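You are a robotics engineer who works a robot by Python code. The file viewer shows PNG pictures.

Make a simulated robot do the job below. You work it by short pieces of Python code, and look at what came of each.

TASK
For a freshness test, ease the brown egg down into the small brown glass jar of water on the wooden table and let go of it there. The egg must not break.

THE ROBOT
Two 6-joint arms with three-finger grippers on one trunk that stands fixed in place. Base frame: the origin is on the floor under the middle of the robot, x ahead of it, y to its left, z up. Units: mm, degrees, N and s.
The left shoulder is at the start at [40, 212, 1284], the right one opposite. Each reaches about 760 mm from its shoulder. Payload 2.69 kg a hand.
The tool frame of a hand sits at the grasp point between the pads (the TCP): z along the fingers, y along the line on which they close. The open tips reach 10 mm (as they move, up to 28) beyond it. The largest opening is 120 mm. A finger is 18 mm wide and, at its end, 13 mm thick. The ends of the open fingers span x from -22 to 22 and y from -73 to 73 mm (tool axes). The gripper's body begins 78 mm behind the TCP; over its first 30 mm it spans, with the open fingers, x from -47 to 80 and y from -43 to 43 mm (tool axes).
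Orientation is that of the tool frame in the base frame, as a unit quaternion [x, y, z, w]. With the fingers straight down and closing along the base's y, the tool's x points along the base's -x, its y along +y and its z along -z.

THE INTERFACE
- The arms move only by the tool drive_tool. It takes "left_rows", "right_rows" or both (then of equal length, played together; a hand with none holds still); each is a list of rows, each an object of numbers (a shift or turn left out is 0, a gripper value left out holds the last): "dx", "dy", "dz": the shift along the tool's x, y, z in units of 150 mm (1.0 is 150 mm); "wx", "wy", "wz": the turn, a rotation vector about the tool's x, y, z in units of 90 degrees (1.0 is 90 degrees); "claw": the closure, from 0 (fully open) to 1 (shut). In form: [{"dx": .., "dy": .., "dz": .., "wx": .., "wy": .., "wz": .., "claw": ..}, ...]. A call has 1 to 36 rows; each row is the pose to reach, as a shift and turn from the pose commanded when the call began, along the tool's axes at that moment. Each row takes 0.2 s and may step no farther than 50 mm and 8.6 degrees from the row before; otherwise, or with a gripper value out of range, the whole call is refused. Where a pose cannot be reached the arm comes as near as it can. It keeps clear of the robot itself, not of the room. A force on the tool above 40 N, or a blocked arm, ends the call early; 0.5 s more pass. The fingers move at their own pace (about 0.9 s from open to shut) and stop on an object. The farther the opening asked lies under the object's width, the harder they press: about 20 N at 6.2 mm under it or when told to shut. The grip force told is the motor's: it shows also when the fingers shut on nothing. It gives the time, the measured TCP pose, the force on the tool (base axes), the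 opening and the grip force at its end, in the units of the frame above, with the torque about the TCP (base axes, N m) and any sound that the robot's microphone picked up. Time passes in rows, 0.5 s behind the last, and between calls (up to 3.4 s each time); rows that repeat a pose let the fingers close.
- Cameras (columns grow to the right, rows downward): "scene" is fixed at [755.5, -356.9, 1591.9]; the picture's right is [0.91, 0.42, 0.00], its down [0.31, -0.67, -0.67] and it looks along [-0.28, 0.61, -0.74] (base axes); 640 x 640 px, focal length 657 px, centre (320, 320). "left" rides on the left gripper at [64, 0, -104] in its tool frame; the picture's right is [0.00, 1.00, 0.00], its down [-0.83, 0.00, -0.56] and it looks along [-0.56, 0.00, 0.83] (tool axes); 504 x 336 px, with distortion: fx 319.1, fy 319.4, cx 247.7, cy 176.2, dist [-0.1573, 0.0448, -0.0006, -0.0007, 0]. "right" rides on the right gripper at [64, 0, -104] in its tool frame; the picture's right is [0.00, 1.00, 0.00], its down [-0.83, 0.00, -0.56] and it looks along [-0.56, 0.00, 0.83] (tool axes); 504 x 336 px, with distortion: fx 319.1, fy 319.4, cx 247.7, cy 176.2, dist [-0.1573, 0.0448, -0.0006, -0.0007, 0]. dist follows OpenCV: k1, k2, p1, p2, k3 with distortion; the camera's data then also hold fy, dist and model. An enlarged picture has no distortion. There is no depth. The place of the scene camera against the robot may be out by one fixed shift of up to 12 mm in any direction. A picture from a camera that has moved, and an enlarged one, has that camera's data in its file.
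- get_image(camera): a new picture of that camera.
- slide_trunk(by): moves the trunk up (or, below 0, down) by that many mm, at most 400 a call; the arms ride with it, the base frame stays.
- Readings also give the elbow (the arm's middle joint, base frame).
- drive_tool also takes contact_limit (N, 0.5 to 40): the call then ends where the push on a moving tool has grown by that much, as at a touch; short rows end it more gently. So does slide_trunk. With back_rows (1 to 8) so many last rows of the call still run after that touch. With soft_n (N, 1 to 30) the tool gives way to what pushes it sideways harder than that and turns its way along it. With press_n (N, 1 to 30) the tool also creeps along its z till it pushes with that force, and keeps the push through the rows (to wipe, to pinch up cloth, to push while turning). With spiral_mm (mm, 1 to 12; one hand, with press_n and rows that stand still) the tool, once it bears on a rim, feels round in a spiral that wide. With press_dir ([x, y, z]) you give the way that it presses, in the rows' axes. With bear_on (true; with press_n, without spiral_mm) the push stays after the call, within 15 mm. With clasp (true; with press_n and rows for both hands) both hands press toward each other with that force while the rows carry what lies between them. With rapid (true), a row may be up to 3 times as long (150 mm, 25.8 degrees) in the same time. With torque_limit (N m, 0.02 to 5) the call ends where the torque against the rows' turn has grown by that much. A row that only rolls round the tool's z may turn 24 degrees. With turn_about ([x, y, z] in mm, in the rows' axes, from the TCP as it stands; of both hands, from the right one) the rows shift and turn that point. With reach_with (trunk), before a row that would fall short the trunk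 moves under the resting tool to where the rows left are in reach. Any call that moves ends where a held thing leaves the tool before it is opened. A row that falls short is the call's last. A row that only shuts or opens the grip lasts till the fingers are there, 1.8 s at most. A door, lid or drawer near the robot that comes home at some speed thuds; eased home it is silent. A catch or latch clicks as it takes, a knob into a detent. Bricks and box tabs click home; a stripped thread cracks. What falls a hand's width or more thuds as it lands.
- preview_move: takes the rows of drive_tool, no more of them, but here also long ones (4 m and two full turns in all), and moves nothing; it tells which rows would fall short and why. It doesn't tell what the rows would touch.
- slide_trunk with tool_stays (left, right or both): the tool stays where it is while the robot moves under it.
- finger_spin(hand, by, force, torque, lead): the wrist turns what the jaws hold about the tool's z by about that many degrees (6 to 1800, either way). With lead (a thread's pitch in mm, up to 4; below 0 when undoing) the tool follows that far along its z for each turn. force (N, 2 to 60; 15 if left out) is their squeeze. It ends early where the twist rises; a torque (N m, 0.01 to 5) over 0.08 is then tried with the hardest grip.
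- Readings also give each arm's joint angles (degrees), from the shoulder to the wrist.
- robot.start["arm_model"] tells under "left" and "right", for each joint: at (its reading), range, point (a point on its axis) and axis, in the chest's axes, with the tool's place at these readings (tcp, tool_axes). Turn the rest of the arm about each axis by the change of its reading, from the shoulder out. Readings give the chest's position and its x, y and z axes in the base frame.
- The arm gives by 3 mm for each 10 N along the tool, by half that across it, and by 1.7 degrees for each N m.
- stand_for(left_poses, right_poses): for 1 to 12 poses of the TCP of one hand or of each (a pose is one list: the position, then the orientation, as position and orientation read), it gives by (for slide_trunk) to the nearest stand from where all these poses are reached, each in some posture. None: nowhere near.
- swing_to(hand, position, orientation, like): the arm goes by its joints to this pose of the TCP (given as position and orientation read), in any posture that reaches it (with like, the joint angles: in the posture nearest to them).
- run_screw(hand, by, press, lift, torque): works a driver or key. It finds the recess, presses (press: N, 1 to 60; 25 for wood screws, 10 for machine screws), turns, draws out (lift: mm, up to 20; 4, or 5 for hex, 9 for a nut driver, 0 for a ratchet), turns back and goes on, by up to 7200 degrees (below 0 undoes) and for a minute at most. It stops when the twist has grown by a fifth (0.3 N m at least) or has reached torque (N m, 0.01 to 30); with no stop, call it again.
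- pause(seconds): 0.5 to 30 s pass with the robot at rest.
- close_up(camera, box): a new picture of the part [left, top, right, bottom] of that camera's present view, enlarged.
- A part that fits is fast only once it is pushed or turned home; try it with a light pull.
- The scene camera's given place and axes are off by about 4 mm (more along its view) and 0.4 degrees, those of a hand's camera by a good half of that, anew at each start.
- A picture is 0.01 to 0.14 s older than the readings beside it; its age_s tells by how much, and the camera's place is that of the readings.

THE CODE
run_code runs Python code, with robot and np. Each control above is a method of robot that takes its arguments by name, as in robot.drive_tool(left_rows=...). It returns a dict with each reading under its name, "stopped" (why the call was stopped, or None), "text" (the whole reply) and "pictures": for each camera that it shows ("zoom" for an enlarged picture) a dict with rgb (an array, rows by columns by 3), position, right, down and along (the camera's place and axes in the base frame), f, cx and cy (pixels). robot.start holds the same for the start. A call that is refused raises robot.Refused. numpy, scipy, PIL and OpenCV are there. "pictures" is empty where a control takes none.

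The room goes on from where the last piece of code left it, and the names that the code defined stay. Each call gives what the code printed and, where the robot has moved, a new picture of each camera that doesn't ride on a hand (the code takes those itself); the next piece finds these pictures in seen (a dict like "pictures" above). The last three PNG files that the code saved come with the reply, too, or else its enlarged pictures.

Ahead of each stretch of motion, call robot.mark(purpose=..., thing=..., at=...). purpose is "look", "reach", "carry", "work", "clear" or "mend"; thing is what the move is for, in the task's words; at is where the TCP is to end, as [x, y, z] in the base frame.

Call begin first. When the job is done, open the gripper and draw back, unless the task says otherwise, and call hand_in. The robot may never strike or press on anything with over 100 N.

Request:
begin()

```text
The code runs in /workdir/runs/start0.
time: 0.0
left_position: [300.1, 381.3, 1101.4]
left_orientation: [-0.001, 1.0, 0.0, 0.0]
left_force: [0.3, 0.8, 0.3]
left_ft_torque: [0.0, 0.02, 0.0]
left_opening: 120.1
left_finger_force: 0.1
left_joint angles: [-12.0, 118.4, 0.0, 121.6, 108.5, -65.1, 30.6]
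left_elbow: [96.8, 467.8, 1411.1]
right_position: [454.3, -212.2, 910.0]
right_orientation: [0.0, 1.0, 0.0, 0.0]
right_force: [0.3, -0.6, -0.5]
right_ft_torque: [0.02, -0.02, 0.0]
right_opening: 119.9
right_finger_force: 0.0
right_joint angles: [33.7, 0.0, 0.0, 81.3, 0.0, -115.0, 0.0]
right_elbow: [226.7, -210.5, 1055.7]
trunk travel left (down, up): [-411.0, 87.0]
chest position: [-0.3, 0.5, 1283.1]
chest axes: [[1.0, 0.0, -0.0002], [0.0, 1.0, -0.0002], [0.0002, 0.0002, 1.0]]
at 0 s; pictures: scene
```

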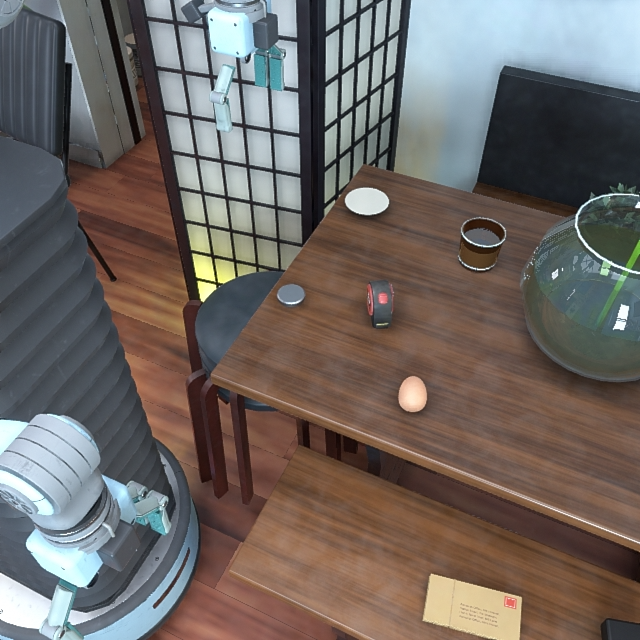

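```python
from PIL import Image
import json
print(robot.start.keys())
sc=robot.start['pictures']['scene']
print({k:v for k,v in sc.items() if k!='rgb'})
print(robot.start['arm_model'])
def save(p,n): Image.fromarray(np.asarray(p['rgb']).astype('uint8')).save(n)
z1=robot.close_up(camera='scene',box=[430,195,530,295]); print(z1['text']); save(z1['pictures']['zoom'],'jar.png')
z2=robot.close_up(camera='scene',box=[362,345,462,445]); save(z2['pictures']['zoom'],'egg.png')
l=robot.get_image(camera='left'); r=robot.get_image(camera='right')
print(l['text'])
Image.fromarray(np.vstack([l['pictures']['left']['rgb'],r['pictures']['right']['rgb']])).save('hands.png')
for p in (z1['pictures']['zoom'],z2['pictures']['zoom'],l['pictures']['left'],r['pictures']['right']): print({k:v for k,v in p.items() if k!='rgb'})
```

```text
dict_keys(['stopped', 'text', 'time', 'left_position', 'left_orientation', 'left_force', 'left_ft_torque', 'left_opening', 'left_finger_force', 'left_joint angles', 'left_elbow', 'right_position', 'right_orientation', 'right_force', 'right_ft_torque', 'right_opening', 'right_finger_force', 'right_joint angles', 'right_elbow', 'trunk travel left (down, up)', 'chest position', 'chest axes', 'pictures', 'arm_model'])
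{'position': array([ 755.5, -356.9, 1591.9]), 'right': array([0.907 , 0.4211, 0.    ]), 'down': array([ 0.311 , -0.6699, -0.6742]), 'along': array([-0.2839,  0.6115, -0.7386]), 'f': 656.8, 'cx': 320.0, 'cy': 320.0, 'age_s': 0.021}
{'left': {'at': [-11.98, 118.38, 0.0, 121.65, 108.48, -65.12, 30.56], 'range': [[-66.0, 170.0], [-23.0, 147.0], [0.0, 0.0], [2.0, 144.0], [-164.0, 164.0], [-115.0, 115.0], [-172.0, 172.0]], 'point': [[39.8, 147.2, 0.1], [39.8, 211.9, 0.1], [48.5, 289.2, 41.0], [95.8, 469.7, 130.7], [172.1, 455.2, 106.5], [298.9, 380.2, 38.2], [298.9, 380.2, -16.8]], 'axis': [[0.0, -1.0, -0.0002], [0.9783, 0.0, -0.2074], [0.0, 0.0, 0.0], [-0.1825, 0.4755, -0.8606], [-0.7811, 0.4616, 0.4206], [-0.5086, -0.861, 0.0004], [0.0001, 0.0004, 1.0]], 'slides': [False, False, False, False, False, False, False], 'tcp': [298.9, 380.1, -182.2], 'tool_axes': [[-1.0, 0.0002, 0.0001], [0.0002, 1.0, -0.0004], [-0.0001, -0.0004, -1.0]]}, 'right': {'at': [33.66, 0.0, 0.0, 81.32, 0.0, -114.98, 0.0], 'range': [[-66.0, 170.0], [-23.0, 147.0], [0.0, 0.0], [2.0, 144.0], [-164.0, 164.0], [-115.0, 115.0], [-172.0, 172.0]], 'point': [[39.8, -147.6, 0.1], [39.8, -212.3, 0.1], [88.5, -212.3, -73.1], [225.4, -212.2, -228.5], [306.4, -212.2, -221.4], [453.6, -212.2, -152.8], [453.6, -212.2, -207.8]], 'axis': [[0.0, -1.0, -0.0002], [-0.8323, 0.0001, -0.5544], [0.0, 0.0, 0.0], [0.0, -1.0, -0.0001], [0.9064, -0.0001, 0.4223], [0.0, -1.0, -0.0001], [0.0001, 0.0001, -1.0]], 'slides': [False, False, False, False, False, False, False], 'tcp': [453.6, -212.2, -373.2], 'tool_axes': [[-1.0, 0.0001, -0.0001], [0.0001, 1.0, 0.0001], [0.0001, 0.0001, -1.0]]}}
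6.40 times; it has an f, cx and cy of its own
taken
{'position': array([ 755.5, -356.9, 1591.9]), 'right': array([0.907 , 0.4211, 0.    ]), 'down': array([ 0.311 , -0.6699, -0.6742]), 'along': array([-0.2839,  0.6115, -0.7386]), 'f': 4203.6, 'cx': -704.0, 'cy': 800.0, 'age_s': 0.021}
{'position': array([ 755.5, -356.9, 1591.9]), 'right': array([0.907 , 0.4211, 0.    ]), 'down': array([ 0.311 , -0.6699, -0.6742]), 'along': array([-0.2839,  0.6115, -0.7386]), 'f': 4203.6, 'cx': -268.8, 'cy': -160.0, 'age_s': 0.021}
{'position': array([ 233.6,  381.8, 1204.9]), 'right': array([ 3.7e-03,  1.0e+00, -1.0e-04]), 'down': array([ 0.8307, -0.0031,  0.5567]), 'along': array([ 0.5567, -0.0021, -0.8308]), 'f': 319.1, 'cx': 247.7, 'cy': 176.2, 'fy': 319.4, 'dist': array([-0.1573,  0.0448, -0.0006, -0.0007,  0.    ]), 'model': 'radial', 'age_s': 0.049}
{'position': array([ 390.8, -212.5, 1014.2]), 'right': array([-4.1e-03,  1.0e+00,  1.0e-04]), 'down': array([0.832 , 0.0035, 0.5547]), 'along': array([ 0.5547,  0.0023, -0.8321]), 'f': 319.1, 'cx': 247.7, 'cy': 176.2, 'fy': 319.4, 'dist': array([-0.1573,  0.0448, -0.0006, -0.0007,  0.    ]), 'model': 'radial', 'age_s': 0.053}
at 0 s; pictures: jar.png, egg.png, hands.png
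```

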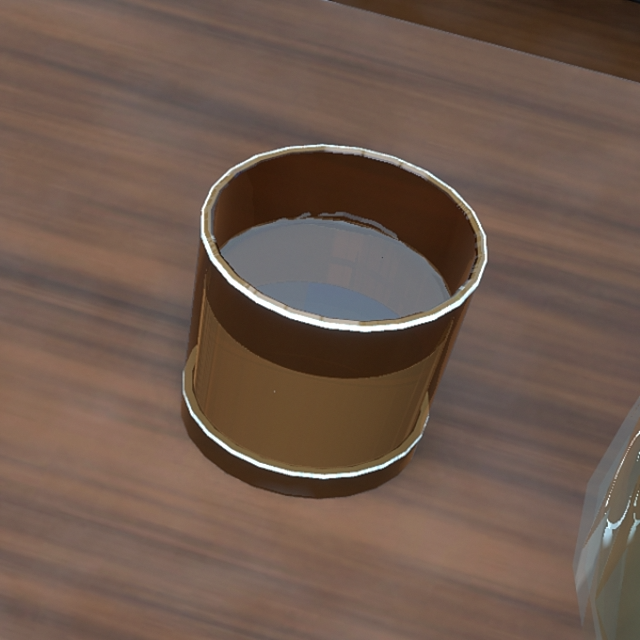

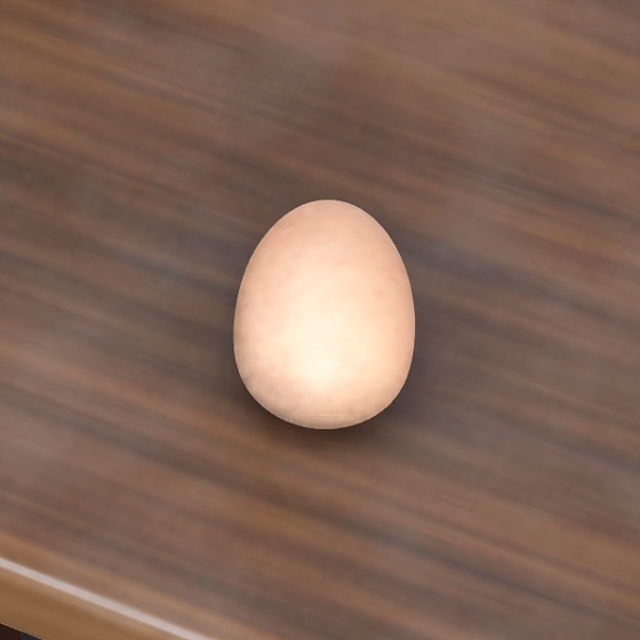

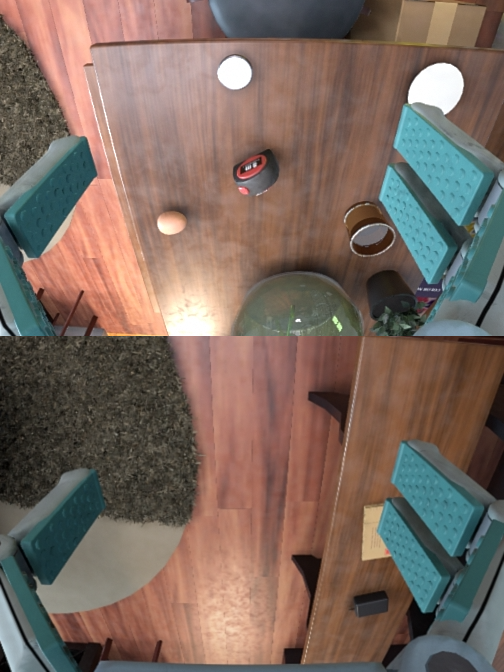

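```python
z3=robot.close_up(camera='left',box=[330,190,410,270]); save(z3['pictures']['zoom'],'jarL.png')
z4=robot.close_up(camera='left',box=[142,192,202,252]); save(z4['pictures']['zoom'],'eggL.png')
z5=robot.close_up(camera='left',box=[0,0,504,336]); save(z5['pictures']['zoom'],'allL.png')
for z in (z3,z4,z5): 
    p=z['pictures']['zoom'];print(z['text'],p['rgb'].shape,{k:v for k,v in p.items() if k!='rgb'})
```

```text
3.89 times; it has an f, cx and cy of its own (332, 504, 3) {'position': array([ 233.6,  381.8, 1204.9]), 'right': array([ 3.7e-03,  1.0e+00, -1.0e-04]), 'down': array([ 0.8307, -0.0031,  0.5567]), 'along': array([ 0.5567, -0.0021, -0.8308]), 'f': 1239.9, 'cx': -243.8, 'cy': -54.2, 'age_s': 0.049}
5.36 times; it has an f, cx and cy of its own (332, 504, 3) {'position': array([ 233.6,  381.8, 1204.9]), 'right': array([ 3.7e-03,  1.0e+00, -1.0e-04]), 'down': array([ 0.8307, -0.0031,  0.5567]), 'along': array([ 0.5567, -0.0021, -0.8308]), 'f': 1710.5, 'cx': 665.4, 'cy': -85.3, 'age_s': 0.049}
0.86 times; it has an f, cx and cy of its own (332, 504, 3) {'position': array([ 233.6,  381.8, 1204.9]), 'right': array([ 3.7e-03,  1.0e+00, -1.0e-04]), 'down': array([ 0.8307, -0.0031,  0.5567]), 'along': array([ 0.5567, -0.0021, -0.8308]), 'f': 275.7, 'cx': 246.5, 'cy': 173.8, 'age_s': 0.049}
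at 0 s; pictures: jarL.png, eggL.png, allL.png
```

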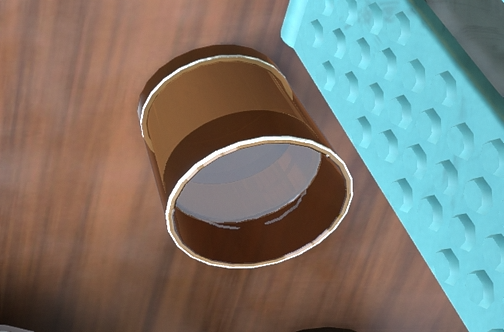

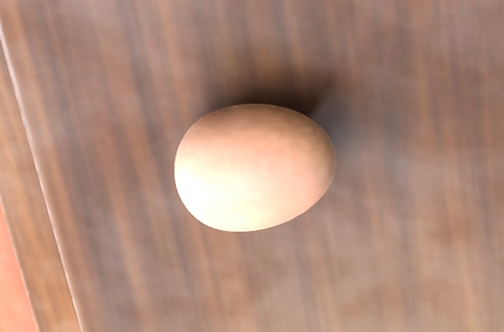

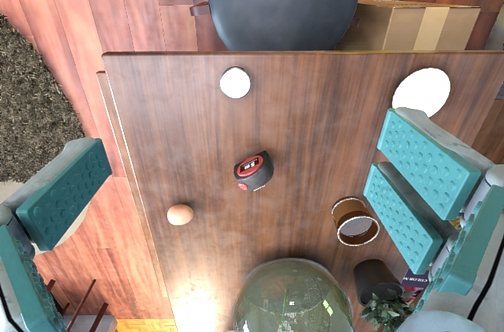

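```python
import cv2
from scipy.optimize import least_squares
from scipy.spatial.transform import Rotation as Rot
Z=lambda z:z['pictures']['zoom']
def ray(p,u,v):
    if 'dist' in p:
        K=np.array([[p['f'],0,p['cx']],[0,p['fy'],p['cy']],[0,0,1]])
        a,b=cv2.undistortPoints(np.array([[[u,v]]],float),K,np.array(p['dist']))[0,0]
    else: a,b=(u-p['cx'])/p['f'],(v-p['cy'])/p['f']
    d=p['along']+a*p['right']+b*p['down']; return np.array(p['position']),d/np.linalg.norm(d)
def proj(p,X):
    d=np.atleast_2d(X)-p['position']; z=d@p['along']
    return np.c_[p['cx']+p['f']*(d@p['right'])/z,p['cy']+p['f']*(d@p['down'])/z]
def tri(*rs):
    A=sum(np.eye(3)-np.outer(d,d) for o,d in rs); b=sum((np.eye(3)-np.outer(d,d))@o for o,d in rs)
    X=np.linalg.solve(A,b); return X.round(1),[round(np.linalg.norm(np.cross(X-o,d)),1) for o,d in rs]
def onz(p,u,v,z):
    o,d=ray(p,u,v); return o+d*(z-o[2])/d[2]
print('egg',tri(ray(Z(z2),324,316),ray(Z(z4),254,167)))
print('rim',tri(ray(Z(z1),344,238),ray(Z(z3),259,202)))
L0=l['pictures']['left']
print('corner',tri(ray(sc,211,375),ray(L0,92,46)))
print('lid',tri(ray(sc,291,293),ray(L0,234,73)))
print('plate',tri(ray(sc,367,201),ray(L0,436,89)))
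def rimpts(p,c,ax,thr=200):
    im=p['rgb'].astype(float); m=(im.min(2)>thr); return np.argwhere(m)[:,::-1]
pa=rimpts(Z(z1),0,0); pb=rimpts(Z(z3),0,0)
for p,pts in((Z(z1),[(202,225),(487,252),(330,146),(360,330)]),(Z(z3),[(165,215),(353,190),(280,137),(240,268)])):
    print([onz(p,*q,820).round(1) for q in pts])
```

```text
egg (array([631.8, 241.6, 768.6]), [np.float64(2.8), np.float64(2.8)])
rim (array([635.5, 605. , 814.2]), [np.float64(3.3), np.float64(3.3)])
corner (array([318.6, 159.6, 744.6]), [np.float64(1.9), np.float64(1.9)])
lid (array([360.3, 364.4, 762.4]), [np.float64(3.4), np.float64(3.4)])
plate (array([380.3, 672.7, 754.7]), [np.float64(4.9), np.float64(4.9)])
[array([599.1, 591.2, 820. ]), array([675.5, 613.6, 820. ]), array([622.5, 641.1, 820. ]), array([651.8, 566. , 820. ])]
[array([633.8, 559. , 820. ]), array([619. , 637.2, 820. ]), array([588.2, 598.7, 820. ]), array([667.8, 599. , 820. ])]
at 0 s; pictures: none, as the robot has not moved
```

```python
from scipy.ndimage import map_coordinates
def circ(c,R,n=120):
    t=np.linspace(0,2*np.pi,n,endpoint=False); return np.c_[c[0]+R*np.cos(t),c[1]+R*np.sin(t),np.full(n,c[2])]
def fitc(P):
    r=least_squares(lambda a:np.hypot(P[:,0]-a[0],P[:,1]-a[1])-a[2],[*P[:,:2].mean(0),40],loss='soft_l1',f_scale=.3); return r.x.round(2),r.fun.std().round(2)
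for p,pts in((Z(z1),pa),(Z(z3),pb)):
    for z in (808,814,820):
        P=np.array([onz(p,u,v,z) for u,v in pts]); c=onz(p,*((344,238) if p is Z(z1) else (259,202)),z)
        rr=np.hypot(*(P[:,:2]-c[:2]).T); print(z,fitc(P[(rr>36)&(rr<44)]))
# egg silhouettes
def eggmask(p,rect):
    im=np.ascontiguousarray(p['rgb'].astype('uint8')); m=np.zeros(im.shape[:2],'uint8')
    cv2.grabCut(im,m,rect,np.zeros((1,65)),np.zeros((1,65)),6,cv2.GC_INIT_WITH_RECT)
    m=((m==1)|(m==3)).astype('uint8'); c=max(cv2.findContours(m,cv2.RETR_EXTERNAL,cv2.CHAIN_APPROX_NONE)[0],key=len)
    o=im.copy(); cv2.drawContours(o,[c],-1,(0,255,0),1); return c[:,0].astype(float),o
c1,o1=eggmask(Z(z2),(225,190,200,248)); c2,o2=eggmask(Z(z4),(168,98,175,140))
print(cv2.fitEllipse(c1.astype('float32')),cv2.fitEllipse(c2.astype('float32')))
Image.fromarray(np.vstack([o1[150:480,70:574],o2])).save('eggm.png')
g=robot.close_up(camera='scene',box=[165,0,305,140]); save(Z(g),'gripL.png')
g2=robot.close_up(camera='scene',box=[10,460,190,640]); save(Z(g2),'gripR.png')
```

```text
808 (array([634.73, 618.86,  40.42]), np.float64(0.51))
814 (array([635.65, 611.39,  40.11]), np.float64(0.51))
820 (array([636.58, 603.92,  39.8 ]), np.float64(0.51))
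808 (array([640.13, 605.19,  40.38]), np.float64(0.65))
814 (array([633.99, 601.81,  39.77]), np.float64(0.63))
820 (array([627.82, 598.42,  39.17]), np.float64(0.55))
((322.8009338378906, 323.10760498046875), (180.5084991455078, 243.80552673339844), 8.020256996154785) ((252.7259979248047, 166.37847900390625), (126.09114074707031, 162.5355987548828), 80.93626403808594)
at 0 s; pictures: eggm.png, gripL.png, gripR.png
```

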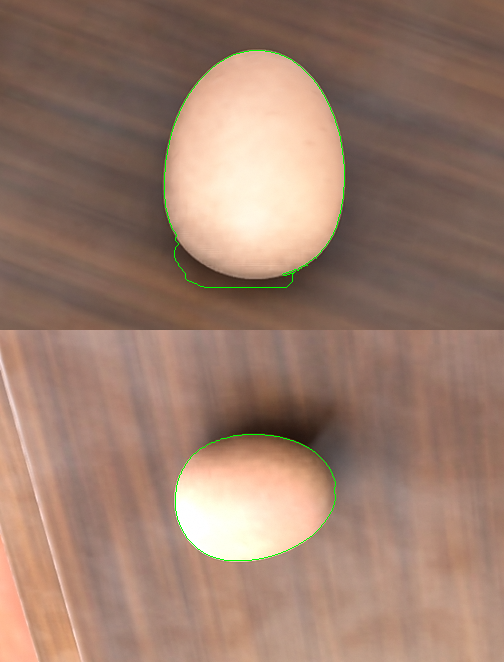

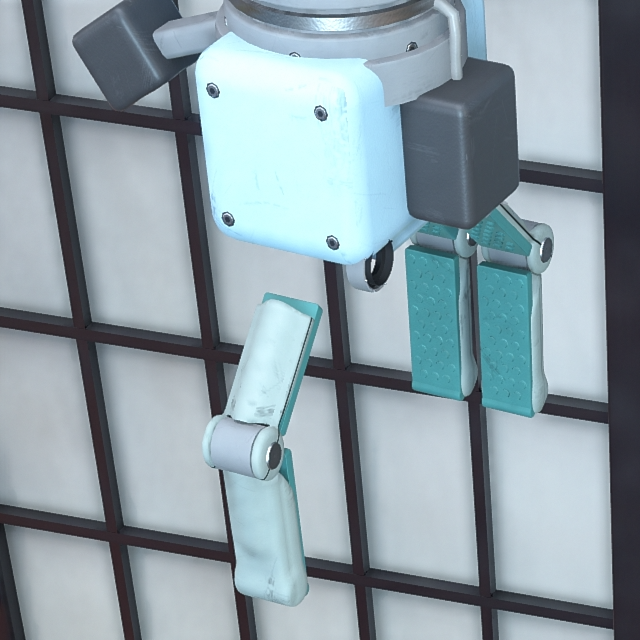

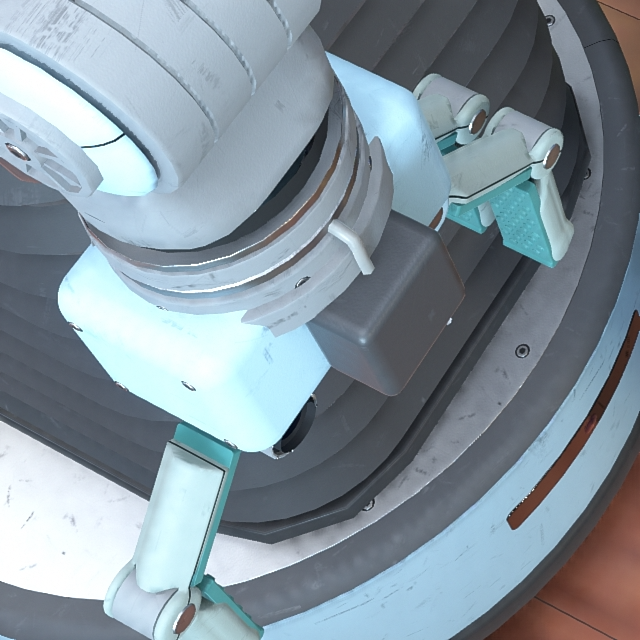

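```python
def pose(r,h='left'): return np.array(r[h+'_position'],float),Rot.from_quat(r[h+'_orientation'])
P0,R0=pose(robot.start)
for x in (22,4,-4,-22): print(x,proj(Z(g),P0+R0.apply([x,60,10])).round(1))
for x in (9,-9): print(x,proj(Z(g),P0+R0.apply([x,-73,10])).round(1),proj(Z(g),P0+R0.apply([x,-60,10])).round(1))
Pr,Rr=pose(robot.start,'right')
for x in (22,4,-4,-22): print(x,proj(Z(g2),Pr+Rr.apply([x,60,10])).round(1))
a=robot.close_up(camera='scene',box=[452,212,512,272]); save(Z(a),'a.png')
b=robot.close_up(camera='left',box=[342,200,400,258]); Image.fromarray(Z(b)['rgb']).resize((1008,664),Image.LANCZOS).save('b.png')
c=robot.close_up(camera='scene',box=[205,40,300,135]); save(Z(c),'c.png')
print(a['text'],b['text'],c['text'])
```

```text
22 [[415.4 417.7]]
4 [[463.5 429.3]]
-4 [[485.1 434.5]]
-22 [[533.9 446.2]]
9 [[242.6 628. ]] [[264.5 606.7]]
-9 [[294.3 641.8]] [[315.8 620.2]]
22 [[438.3 236.3]]
4 [[486.4 259.6]]
-4 [[508. 270.]]
-22 [[557.  293.8]]
10.67 times; it has an f, cx and cy of its own 5.38 times; it has an f, cx and cy of its own 6.74 times; it has an f, cx and cy of its own
at 0 s; pictures: a.png, b.png, c.png
```

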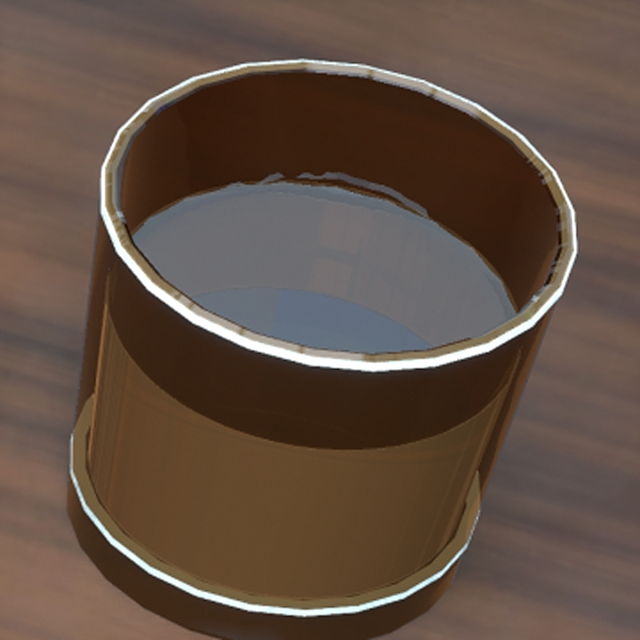

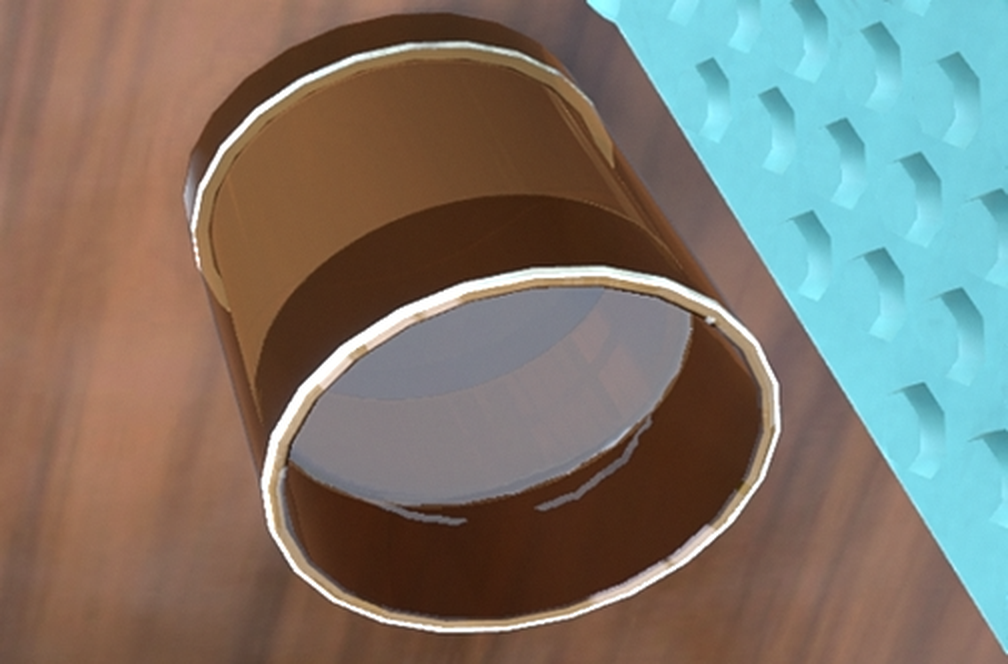

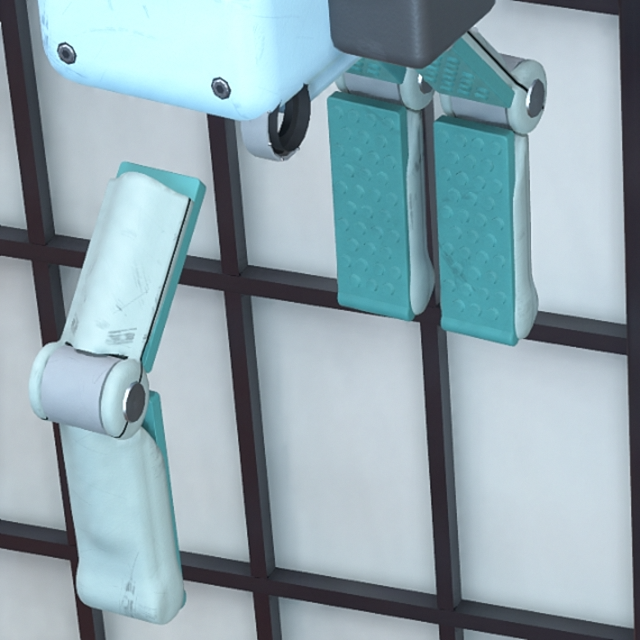

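```python
def adj(p,t,w):
    q=dict(p); R=Rot.from_rotvec(np.radians(w)); q['position']=p['position']+t
    for k in('right','down','along'): q[k]=R.apply(p[k])
    return q
def sel(p,pts,c,z=814):
    P=np.array([onz(p,u,v,z) for u,v in pts]); c=onz(p,*c,z); rr=np.hypot(*(P[:,:2]-c[:2]).T); return pts[(rr>36)&(rr<44)][::25]
sa=sel(Z(z1),pa,(344,238)); sb=sel(Z(z3),pb,(259,202))
tips=[(Z(c),P0+R0.apply([22,60,10]),(339,306)),(Z(c),P0+R0.apply([4,60,10]),(410,320)),(Z(c),P0+R0.apply([-4,60,10]),(441,329)),(Z(c),P0+R0.apply([-22,60,10]),(514,345)),(Z(g2),Pr+Rr.apply([-22,60,10]),(552,268)),(Z(g2),Pr+Rr.apply([-4,60,10]),(504,246))]
def res(a):
    ts,ws,tl,wl=a[0:3],a[3:6],a[6:9],a[9:12]; J=a[12:16]; E=a[16:19]
    r=[ts/7,ws/.3,tl/1.7,wl/.17]
    for p,X,uv in tips: r.append((proj(adj(p,ts,ws),X)[0]-uv)/p['f']*1000/1.5)
    for p,pts in((adj(Z(z1),ts,ws),sa),(adj(Z(z3),tl,wl),sb)):
        P=np.array([onz(p,u,v,J[2]) for u,v in pts]); r.append((np.hypot(*(P[:,:2]-J[:2]).T)-J[3])/2)
    r.append((proj(adj(Z(z2),ts,ws),E)[0]-(324,314.5))/3); r.append((proj(adj(Z(z4),tl,wl),E)[0]-(255,166))/2)
    return np.concatenate(r)
o=least_squares(res,[0]*12+[635,603,814,40,632,241,768]); A=o.x; print(A.round(2),o.cost)
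S=lambda p:adj(p,A[0:3],A[3:6]); Lc=lambda p:adj(p,A[6:9],A[9:12])
J=A[12:16];E=A[16:19]
def zfit(p,uv,R):
    return least_squares(lambda z:np.hypot(*(onz(p,*uv,z[0])[:2]-J[:2]))-R,[735]).x.round(1)
print('base bottom',zfit(S(Z(z1)),(305,497),40.3),zfit(Lc(Z(b)),(205,7),40.3))
print('base top',zfit(S(Z(z1)),(305,475),40),zfit(Lc(Z(b)),(205,24.5),40))
print('water',zfit(S(Z(a)),(320,445),37.3) if False else zfit(S(Z(z1)),(330,376),37.3),zfit(Lc(Z(b)),(230,101),37.3))
print('inner',[np.hypot(*(onz(S(Z(a)),*uv,J[2])[:2]-J[:2])).round(1) for uv in((119,190),(558,240),(320,75),(360,351))],[np.hypot(*(onz(Lc(Z(b)),*uv,J[2])[:2]-J[:2])).round(1) for uv in((141.5,245),(380,207),(280,143),(240,309))])
for zz in(10,-20,-30,-40,-45,-50): print(zz,proj(S(Z(c)),P0+R0.apply([-4,60,zz])).round(0))
```

```text
[ 1.5400e+00 -4.3500e+00 -7.0200e+00  2.0000e-02 -8.0000e-02 -2.0000e-02
  1.1800e+00  4.1000e-01 -7.4000e-01 -5.0000e-02 -3.0000e-02  1.1000e-01
  6.3880e+02  6.0469e+02  8.0938e+02  4.0110e+01  6.3598e+02  2.3965e+02
  7.6237e+02] 7.347742012934384
base bottom [744.4] [745.4]
base top [752.6] [753.9]
water [725.9] [717.8]
inner [np.float64(36.7), np.float64(37.3), np.float64(36.3), np.float64(36.6)] [np.float64(37.1), np.float64(37.7), np.float64(37.1), np.float64(37.8)]
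10 [[442. 330.]]
-20 [[434. 201.]]
-30 [[432. 156.]]
-40 [[429. 111.]]
-45 [[428.  89.]]
-50 [[427.  66.]]
at 0 s; pictures: none, as the robot has not moved
```

```python
def zfit(p,uv,R,z0):
    return least_squares(lambda z:np.hypot(*(onz(p,*uv,z[0])[:2]-J[:2]))-R,[z0]).x.round(1)
print('water near',zfit(S(Z(z1)),(330,376),37.1,800),zfit(Lc(Z(b)),(230,101),37.1,800),'far',zfit(S(Z(a)),(320,183),37.1,760),zfit(Lc(Z(b)),(230,252),37.1,760))
print('floor far',zfit(S(Z(a)),(310,291),37.1,730),zfit(Lc(Z(b)),(230,193),37.1,730))
# egg model
def eggpts(c,az,el,bb,a1,a2,n=40,m=48):
    t=np.linspace(0,np.pi,n)[:,None]; ph=np.linspace(0,2*np.pi,m,endpoint=False)[None]
    s=np.where(np.cos(t)>0,a1,a2)*np.cos(t)+0*ph; r=bb*np.sin(t)
    P=np.stack([s,r*np.cos(ph),r*np.sin(ph)],-1).reshape(-1,3)
    return Rot.from_euler('ZY',[az,-el],degrees=True).apply(P)+c
def silres(p,P,cont):
    uv=proj(p,P); th=np.linspace(0,2*np.pi,36,endpoint=False); D=np.c_[np.cos(th),np.sin(th)]
    return ((uv@D.T).max(0)-(cont@D.T).max(0)-0.5)/p['f']*np.linalg.norm(P.mean(0)-p['position'])
im=Z(z2)['rgb'].astype(int); keep=c1[c1[:,1]<380]
c1b=np.vstack([keep,[(245,385),(262,406),(285,421),(305,427),(325,428.5),(345,426),(370,416),(390,400),(403,380)]])
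def re(a):
    P=eggpts(a[:3],*a[3:]); return np.r_[silres(S(Z(z2)),P,c1b),silres(Lc(Z(z4)),P,c2)]
o=least_squares(re,[636,236,762,105,0,21.5,31,24],diff_step=1e-4,x_scale=1); EG=o.x; print(EG.round(1),o.fun.std())
# bowl as sphere
sb_=[(520,295),(527,262),(548,230),(530,335),(560,366),(610,381)]; lb_=[(236,318),(255,287),(295,271),(335,282),(358,312)]
def rb(a): return [np.linalg.norm(np.cross(a[:3]-o,d))-a[3] for o,d in [ray(S(sc),*q) for q in sb_]+[ray(L0,*q) for q in lb_]]
o=least_squares(rb,[830,450,850,120]); print('bowl',o.x.round(0),np.round(o.fun,1))
print('tape',tri(ray(S(sc),383,297),ray(L0,243,190)))
```

```text
water near [788.3] [788.4] far [785.] [784.9]
floor far [760.6] [758.7]
[637.7 234.  761.3 106.8  10.2  21.9  35.7  22. ] 0.4756631103088992
bowl [866. 483. 860. 136.] [ 0.3 -0.7  1.3  2.2  2.2  1.2 -2.4 -2.  -2.   0.9 -1. ]
tape (array([530.3, 374.7, 803.7]), [np.float64(2.1), np.float64(2.1)])
at 0 s; pictures: none, as the robot has not moved
```

```python
def Rt(az,tilt=0):
    a=np.radians(az); t=np.radians(tilt); h=np.array([np.cos(a),np.sin(a),0]); up=np.array([0,0,1.])
    y=h*np.cos(t)+up*np.sin(t); z=h*np.sin(t)-up*np.cos(t)
    return Rot.from_matrix(np.c_[np.cross(y,z),y,z])
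cmd=[P0.copy(),R0]
def row(P,R,claw=None,base=None):
    Pc,Rc=base or cmd
    d=Rc.inv().apply(np.array(P,float)-Pc)/150; w=np.degrees((Rc.inv()*R).as_rotvec())/90
    r=dict(zip(('dx','dy','dz','wx','wy','wz'),map(float,np.r_[d,w])))
    if claw is not None: r['claw']=float(claw)
    return r
for az in (17,40,60):
    rows=[row([637,235,860],Rt(17)),row([637,235,785],Rt(17)),row([637,235,880],Rt(17)),row([630,600,880],Rt(az,28)),row([635,603,820],Rt(az,28))]
    print(az,robot.preview_move(left_rows=rows)['text'])
    print(robot.stand_for(left_poses=[[637,235,785,*Rt(17).as_quat()],[645,610,815,*Rt(az,28).as_quat()]])['text'])
```

```text
17 left hand would fall short: row 1, 2, 3, 4, 5 (row 1: joint 2 at its end (1 is at the shoulder); short by 341.0 mm and 57.0 degrees; no clear posture reaches the last pose from here; with reach_with the robot looks for a place from which the rows are in reach)
by: None
40 left hand would fall short: row 1, 2, 3, 4, 5 (row 1: joint 2 at its end (1 is at the shoulder); short by 341.0 mm and 57.0 degrees; no clear posture reaches the last pose from here; with reach_with the robot looks for a place from which the rows are in reach)
by: None
60 left hand would fall short: row 1, 2, 3, 4, 5 (row 1: joint 2 at its end (1 is at the shoulder); short by 341.0 mm and 57.0 degrees; no clear posture reaches the last pose from here; with reach_with the robot looks for a place from which the rows are in reach)
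by: None
at 0 s; pictures: scene
```

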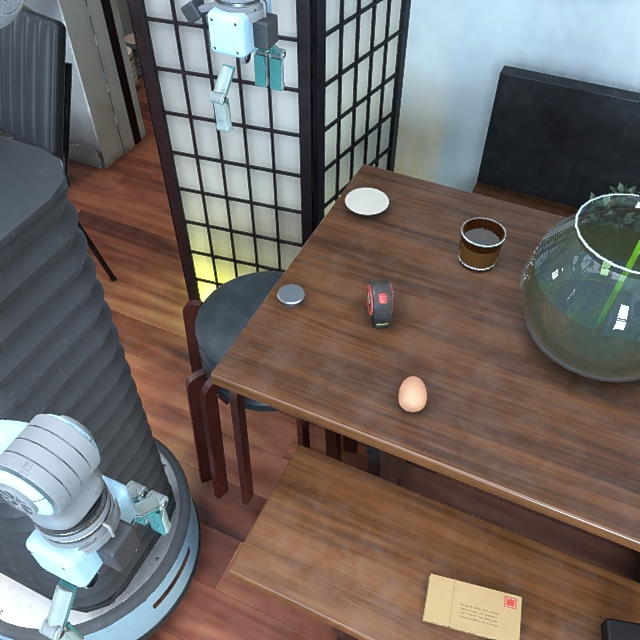

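```python
from scipy.optimize import minimize
AM=robot.start['arm_model']['left']
def fk(q,chest):
    R=np.eye(3); t=np.zeros(3); pts=[]
    for i in range(7):
        p=np.array(AM['point'][i]); ax=np.array(AM['axis'][i]); pts.append(R@p+t+chest)
        if np.linalg.norm(ax)<.5: continue
        Ri=Rot.from_rotvec(ax/np.linalg.norm(ax)*np.radians(q[i]-AM['at'][i])).as_matrix()
        t=R@(p-Ri@p)+t; R=R@Ri
    return R@np.array(AM['tcp'])+t+chest,Rot.from_matrix(R@np.array(AM['tool_axes']).T),np.array(pts)
lo=np.array(AM['range'])[:,0]-1e-6; hi=np.array(AM['range'])[:,1]+1e-6
def ik(P,R,chest,q0):
    def f(q):
        p,r,_=fk(q,chest); return np.r_[p-P,(r*R.inv()).as_rotvec()*300]
    o=least_squares(f,np.clip(q0,lo+1e-7,hi-1e-7),bounds=(lo,hi)); return o.x,np.linalg.norm(o.fun)
SH=np.array([39.5,212.4])
def fingeredges(w,tip=28,t=13):
    E=[]
    for x0,x1,s in((-9,9,-1),(4,22,1),(-22,-4,1)):
        C=[np.array([x,s*y,tip]) for x,y in((x0,w/2),(x1,w/2),(x1,w/2+t),(x0,w/2+t))]
        for i in range(4):
            E+= [C[i]+(C[(i+1)%4]-C[i])*k for k in np.linspace(0,1,10,endpoint=False)]+[C[i]-[0,0,k] for k in np.arange(1.5,50,1.5)]
    return np.array(E)
FE=fingeredges(42.5)
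def jd(P):
    r=np.hypot(P[:,0],P[:,1]); a=37.1-r; z=P[:,2]
    return np.where((a>0)&(z>0),np.hypot(a,z),np.maximum(a,z))
EP=eggpts(np.zeros(3),0,0,21.6,31,24,14,16)
def best(dist,n=25):
    out=[]; rng=np.random.default_rng(0)
    def un(a):
        R=Rt(0,0); R=Rot.from_euler('y',-a[3],degrees=True)*Rot.from_euler('x',a[4],degrees=True)*R*Rot.from_euler('z',a[5],degrees=True)
        ec=np.array([a[6],0,24]); T=a[:3]-R.apply(ec); return R,T,ec
    def con(a):
        R,T,ec=un(a); W=T-R.apply([0,0,220.4])
        return np.r_[jd(R.apply(FE)+T)-1,jd(R.apply(EP+ec)+T)-.5,531-np.hypot(W[0]+dist,W[1])]
    for i in range(n):
        a0=[rng.uniform(0,12),0,20,rng.uniform(35,55),0,rng.uniform(-180,180),0]
        o=minimize(lambda a:a[2],a0,constraints={'type':'ineq','fun':con},bounds=[(-20,20),(-20,20),(-35,50),(0,80),(-40,40),(-200,200),(-4,4)],method='SLSQP')
        if con(o.x).min()>-.1: out.append(o.x.round(1))
    out.sort(key=lambda a:a[2]); return out
np.set_printoptions(suppress=True,linewidth=150)
for d in (716,672,600):
    o=best(d); print(d); [print('  ',x) for x in o[::4]]
for th in (36,38,40,42):
    R=Rt(33.2,th); u=np.array([np.cos(np.radians(33.2)),np.sin(np.radians(33.2))]); ec=np.r_[SH+u*686,802]; T=ec-R.apply([0,0,24])
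    print(th,np.linalg.norm((T-R.apply([0,0,220.4]))[:2]-SH).round(1),robot.stand_for(left_poses=[[*T,*R.as_quat()]])['text'])
print('screen foot',onz(S(sc),197,310,0))
```

```text
716
   [12.9 -2.1  1.7 54.8  0.1 50.7 -4. ]
   [  5.6  11.2   3.   52.2   2.4 100.6  -4. ]
   [ 3.6 -2.7  3.8 51.3 -0.1 59.  -4. ]
   [ 8.8  0.8  5.8 53.4  0.2 89.4 -4. ]
   [  12.    -3.6   12.7   53.7    0.1 -178.6    4. ]
672
   [14.6 -3.9 -6.6 39.8 -0.  12.8 -4. ]
   [ 9.9  0.7 -3.2 38.6  0.9 34.2 -4. ]
   [  8.2  -0.5  -2.1  38.2  -0.8 -40.    4. ]
   [  14.6   -3.7    0.1   39.9    0.  -156.7    4. ]
   [  14.9   -2.5    0.7   39.8    0.2 -163.5    3.4]
   [ -20.    -0.    21.4   29.6    0.9 -181.6    4. ]
600
   [14.5 -4.5 -8.7 36.8 -7.6 10.1 -1.3]
   [ 7.9  0.8 -6.3 26.9  0.5  6.4 -4. ]
   [  15.1   -2.6   -5.9   32.7    1.  -161.2    2.9]
   [  10.     1.2   -0.2   26.1   29.7 -159.6    4. ]
   [  16.8    1.5    1.4   42.6   -0.5 -178.8   -1.6]
   [  13.8   16.2   11.3   80.    40.  -186.5   -3.4]
   [  16.5    7.5   14.7   71.7   38.5 -150.1    4. ]
36 542.3 by: None
38 535.5 by: None
40 528.9 by: None
42 522.5 by: None
screen foot [-237.56273857  820.359758      0.        ]
at 0 s; pictures: scene
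```

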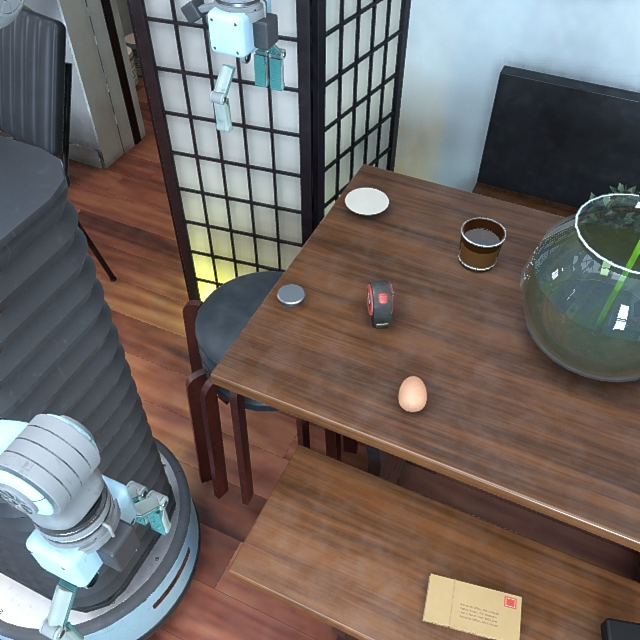

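```python
U=np.array([np.cos(np.radians(33.2)),np.sin(np.radians(33.2))])
for dist,ths in((686,(44,46,48,52,56)),(716,(52,56,60,65,70,80))):
  for th in ths:
    R=Rt(33.2,th); ec=np.r_[SH+U*dist,802]; T=ec-R.apply([0,0,24])
    print(dist,th,np.linalg.norm((T-R.apply([0,0,220.4]))[:2]-SH).round(1),robot.stand_for(left_poses=[[*T,*R.as_quat()]])['text'])
for rr in (510,520,525,529,532,534):
    R=Rt(-33.2,40); W=np.array([39.5+rr*U[0],-212-rr*U[1],1283]); T=W+R.apply([0,0,220.4])
    print(rr,robot.preview_move(right_rows=[row(T,R,base=(Pr,Rr))])['text'])
```

```text
686 44 516.2 by: None
686 46 510.2 by: None
686 48 504.4 by: -300.0
686 52 493.4 by: -300.0
686 56 483.4 by: -300.0
716 52 523.4 by: None
716 56 513.4 by: None
716 60 504.3 by: -300.0
716 65 494.5 by: -400.0
716 70 486.3 by: -400.0
716 80 475.3 by: -400.0
510 every row is in reach
520 every row is in reach
525 every row is in reach
529 every row is in reach
532 every row is in reach
534 every row is in reach
at 0 s; pictures: scene
```

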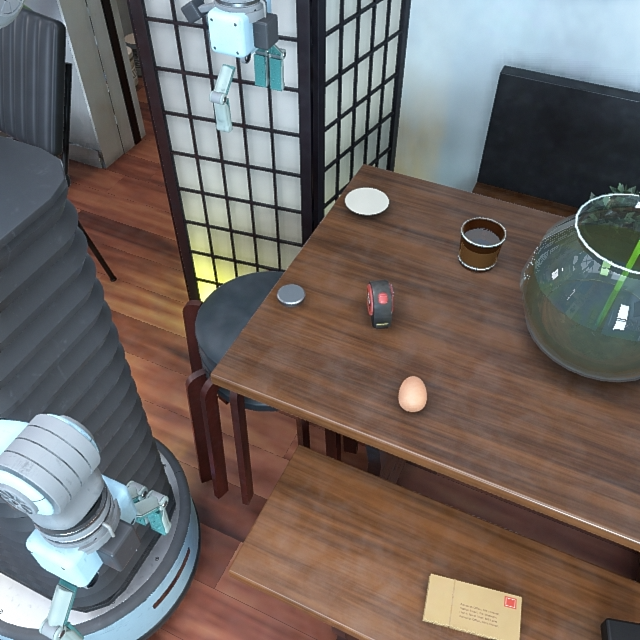

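```python
def Rj(tilt,az=33.2):
    a=np.radians(az); t=np.radians(tilt); h=np.array([np.cos(a),np.sin(a),0]); up=np.array([0,0,1.])
    z=h*np.sin(t)-up*np.cos(t); y=np.cross(up,h)
    return Rot.from_matrix(np.c_[np.cross(y,z),y,z])
U3=np.r_[U,0]
ch0=np.array(robot.start['chest position']); DT=-305; ch1=ch0+[0,0,DT]
Jg=np.r_[J[:2],786]-8*U3
pre=Jg-Rj(57).apply([0,0,75])+[0,0,15]
q=np.array([75,33,0,45,0,-45,0.])
for n,P,R in(('pre',pre,Rj(45)),('grasp',Jg,Rj(57)),('drawn',Jg-44*U3,Rj(57)),('up',Jg-50*U3+[0,0,90],Rj(45)),('eggpre',np.array([610,230,850]),Rt(17,18)),('egg',np.array([630,233,785]),Rt(17,18)),('over',np.r_[SH+U*665,870],Rt(33.2,40)),('in',np.r_[SH+U*671,820],Rt(33.2,40))):
    q,e=ik(P,R,ch1,q); pts=fk(q,ch1)[2]; print(n,P.round(0),q.round(0),round(e,2),'elbow',pts[3].round(0),'reach',np.linalg.norm(pts[5]-pts[1]).round(1))
    if n=='pre': qpre=q.copy()
q0=np.array(robot.start['left_joint angles'])
for s in np.linspace(0,1,9):
    p,r,pts=fk(q0+(qpre-q0)*s,ch0); print(p.round(0),pts[3].round(0),pts[5].round(0))
for uv in((73,37),(113,108),(183,60)):
    o,d=ray(S(Z(g)),*uv); X=o+d*(381-15-o[1])/d[1]; print('cam body',R0.inv().apply(X-P0).round(0))
```

```text
pre [579. 566. 842.] [ 60.  38.   0.  60.  13. -79.  10.] 0.0 elbow [255. 392. 888.] reach 489.9
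grasp [632. 600. 786.] [ 64.  34.   0.  31.   9. -42.   6.] 0.74 elbow [270. 376. 897.] reach 527.6
drawn [595. 576. 786.] [ 46.  38.   0.  62.  12. -57.  17.] 0.0 elbow [226. 392. 838.] reach 484.8
up [590. 573. 876.] [ 70.  36.   0.  51.   9. -79.   6.] 0.0 elbow [271. 385. 923.] reach 505.3
eggpre [610 230 850] [  79.   -0.    0.   46.   -6. -107.  -75.] 0.05 elbow [332. 211. 947.] reach 512.0
egg [630 233 785] [ 77.   0.   0.  33.  -5. -93. -74.] 0.06 elbow [331. 213. 938.] reach 525.6
over [596. 577. 870.] [ 81.  34.   0.  32.   5. -74. -88.] 0.09 elbow [283. 377. 966.] reach 526.7
in [601. 580. 820.] [ 76.  34.   0.  28.   7. -67. -88.] 0.07 elbow [282. 377. 947.] reach 529.4
[ 299.  381. 1101.] [  96.  470. 1414.] [ 299.  381. 1321.]
[ 359.  433. 1128.] [  72.  491. 1374.] [ 300.  423. 1340.]
[ 403.  489. 1155.] [  63.  502. 1328.] [ 299.  463. 1347.]
[ 432.  542. 1173.] [  69.  505. 1281.] [ 301.  498. 1344.]
[ 455.  585. 1178.] [  90.  499. 1239.] [ 310.  524. 1333.]
[ 477.  613. 1171.] [ 123.  484. 1207.] [ 330.  537. 1317.]
[ 505.  619. 1158.] [ 165.  461. 1187.] [ 362.  535. 1302.]
[ 541.  603. 1147.] [ 210.  430. 1182.] [ 403.  517. 1296.]
[ 579.  566. 1147.] [ 255.  392. 1193.] [ 449.  481. 1303.]
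cam body [  82.  -15. -121.]
cam body [  71.  -15. -103.]
cam body [  45.  -15. -121.]
at 0 s; pictures: none, as the robot has not moved
```

```python
def brief(r):
    print({k:r[k] for k in r if k in('stopped','time','left_position','left_orientation','left_force','left_ft_torque','left_opening','left_finger_force','left_joint angles','chest position')})
    for ln in r['text'].split('\n'):
        if not ln.startswith(('left_','right_','chest','trunk','time')): print('  >',ln)
robot.mark(purpose='reach',thing='small brown glass jar of water',at=Jg.round(1).tolist())
r=robot.swing_to(hand='left',position=pre.tolist(),orientation=Rj(57).as_quat().tolist(),like=[50,38,0,65,14,-68,12]); brief(r)
if not r['stopped']:
    r=robot.slide_trunk(by=float(978-r['chest position'][2])); brief(r)
    h1=robot.get_image(camera='left')['pictures']['left']; save(h1,'h1.png')
```

```text
Traceback (most recent call last):
  File "code12", line 6, in <module>
    r=robot.swing_to(hand='left',position=pre.tolist(),orientation=Rj(57).as_quat().tolist(),like=[50,38,0,65,14,-68,12]); brief(r)
Refused: it found no way there; nothing moved
at 0 s; pictures: scene
```

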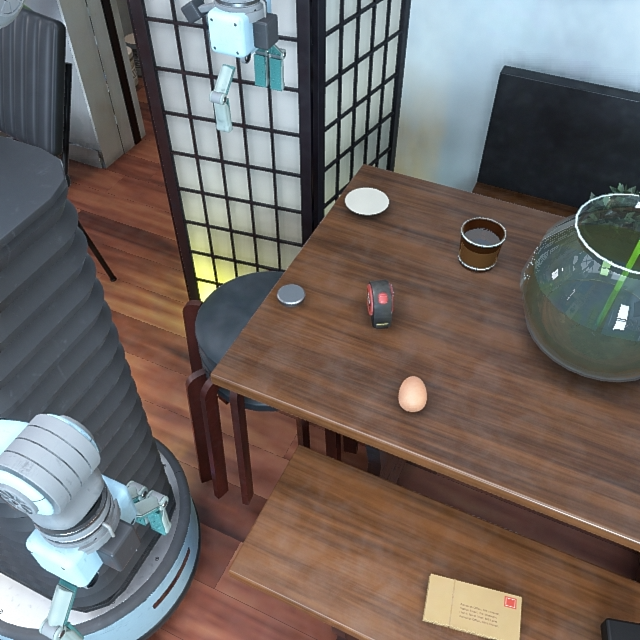

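```python
robot.mark(purpose='reach',thing='small brown glass jar of water',at=Jg.round(1).tolist())
r=robot.swing_to(hand='left',position=(pre+[0,0,305]).tolist(),orientation=Rj(57).as_quat().tolist(),like=[50,38,0,65,14,-68,12]); brief(r)
if not r['stopped']:
    r=robot.slide_trunk(by=float(pre[2]-r['left_position'][2])); brief(r)
    h1=robot.get_image(camera='left')['pictures']['left']; save(h1,'h1.png')
```

```text
{'stopped': None, 'time': 2.4, 'left_position': [579.3, 565.8, 1147.4], 'left_orientation': [-0.253, 0.842, 0.135, 0.457], 'left_force': [0.4, -0.4, 0.6], 'left_ft_torque': [0.01, -0.01, 0.03], 'left_opening': 120.1, 'left_finger_force': 0.2, 'left_joint angles': [47.1, 40.8, 0.0, 73.6, 14.3, -69.5, 18.2], 'chest position': [-0.3, 0.5, 1283.1]}
{'stopped': None, 'time': 6.7, 'left_position': [580.4, 566.5, 841.1], 'left_orientation': [-0.252, 0.841, 0.135, 0.459], 'left_force': [-1.1, 0.1, -0.1], 'left_ft_torque': [0.0, -0.03, 0.05], 'left_opening': 120.1, 'left_finger_force': 0.1, 'left_joint angles': [47.1, 40.8, 0.0, 73.7, 14.3, -69.5, 18.2], 'chest position': [-0.2, 0.6, 977.9]}
at 7 s; pictures: scene, h1.png
```

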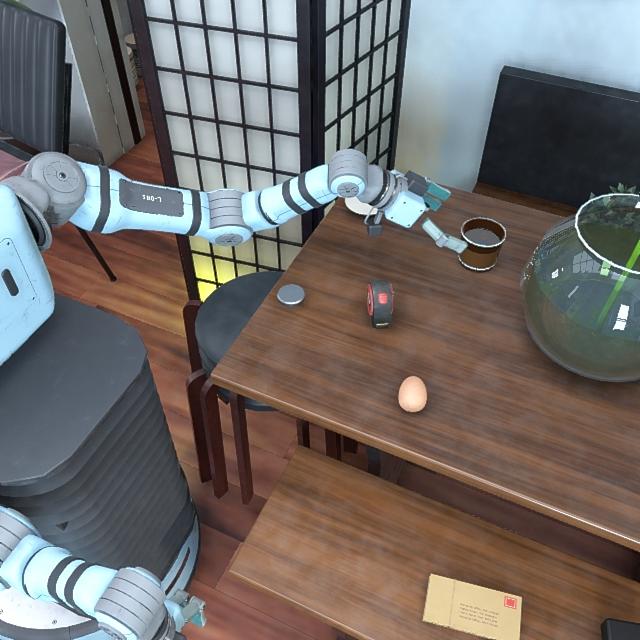

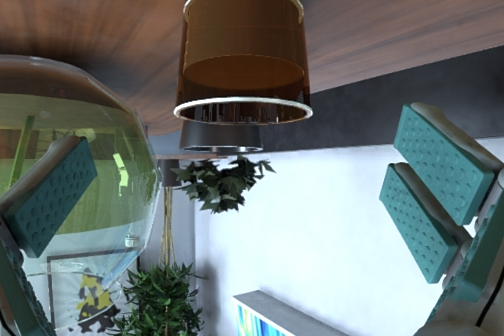

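```python
z6=Z(robot.close_up(camera='left',box=[150,0,340,130])); Image.fromarray(z6['rgb']).resize((1008,664),Image.LANCZOS).save('z6.png')
print({k:v for k,v in z6.items() if k!='rgb'})
im=cv2.resize(z6['rgb'],None,fx=2,fy=2,interpolation=cv2.INTER_CUBIC)
for zz,R in((J[2],40.1),(753,40.1),(786.5,36)):
    for u,v in proj(z6,circ([J[0],J[1],zz],R,60)): cv2.circle(im,(int(2*u),int(2*v)),1,(0,255,0),-1)
Image.fromarray(im).save('z6o.png')
```

```text
{'position': array([477.7, 500.7, 843.9]), 'right': array([-0.5474,  0.8369,  0.0009]), 'down': array([-0.0122, -0.009 ,  0.9999]), 'along': array([0.8368, 0.5472, 0.0152]), 'f': 750.7, 'cx': 258.4, 'cy': 440.6, 'age_s': 0.037}
at 7 s; pictures: z6.png, z6o.png
```

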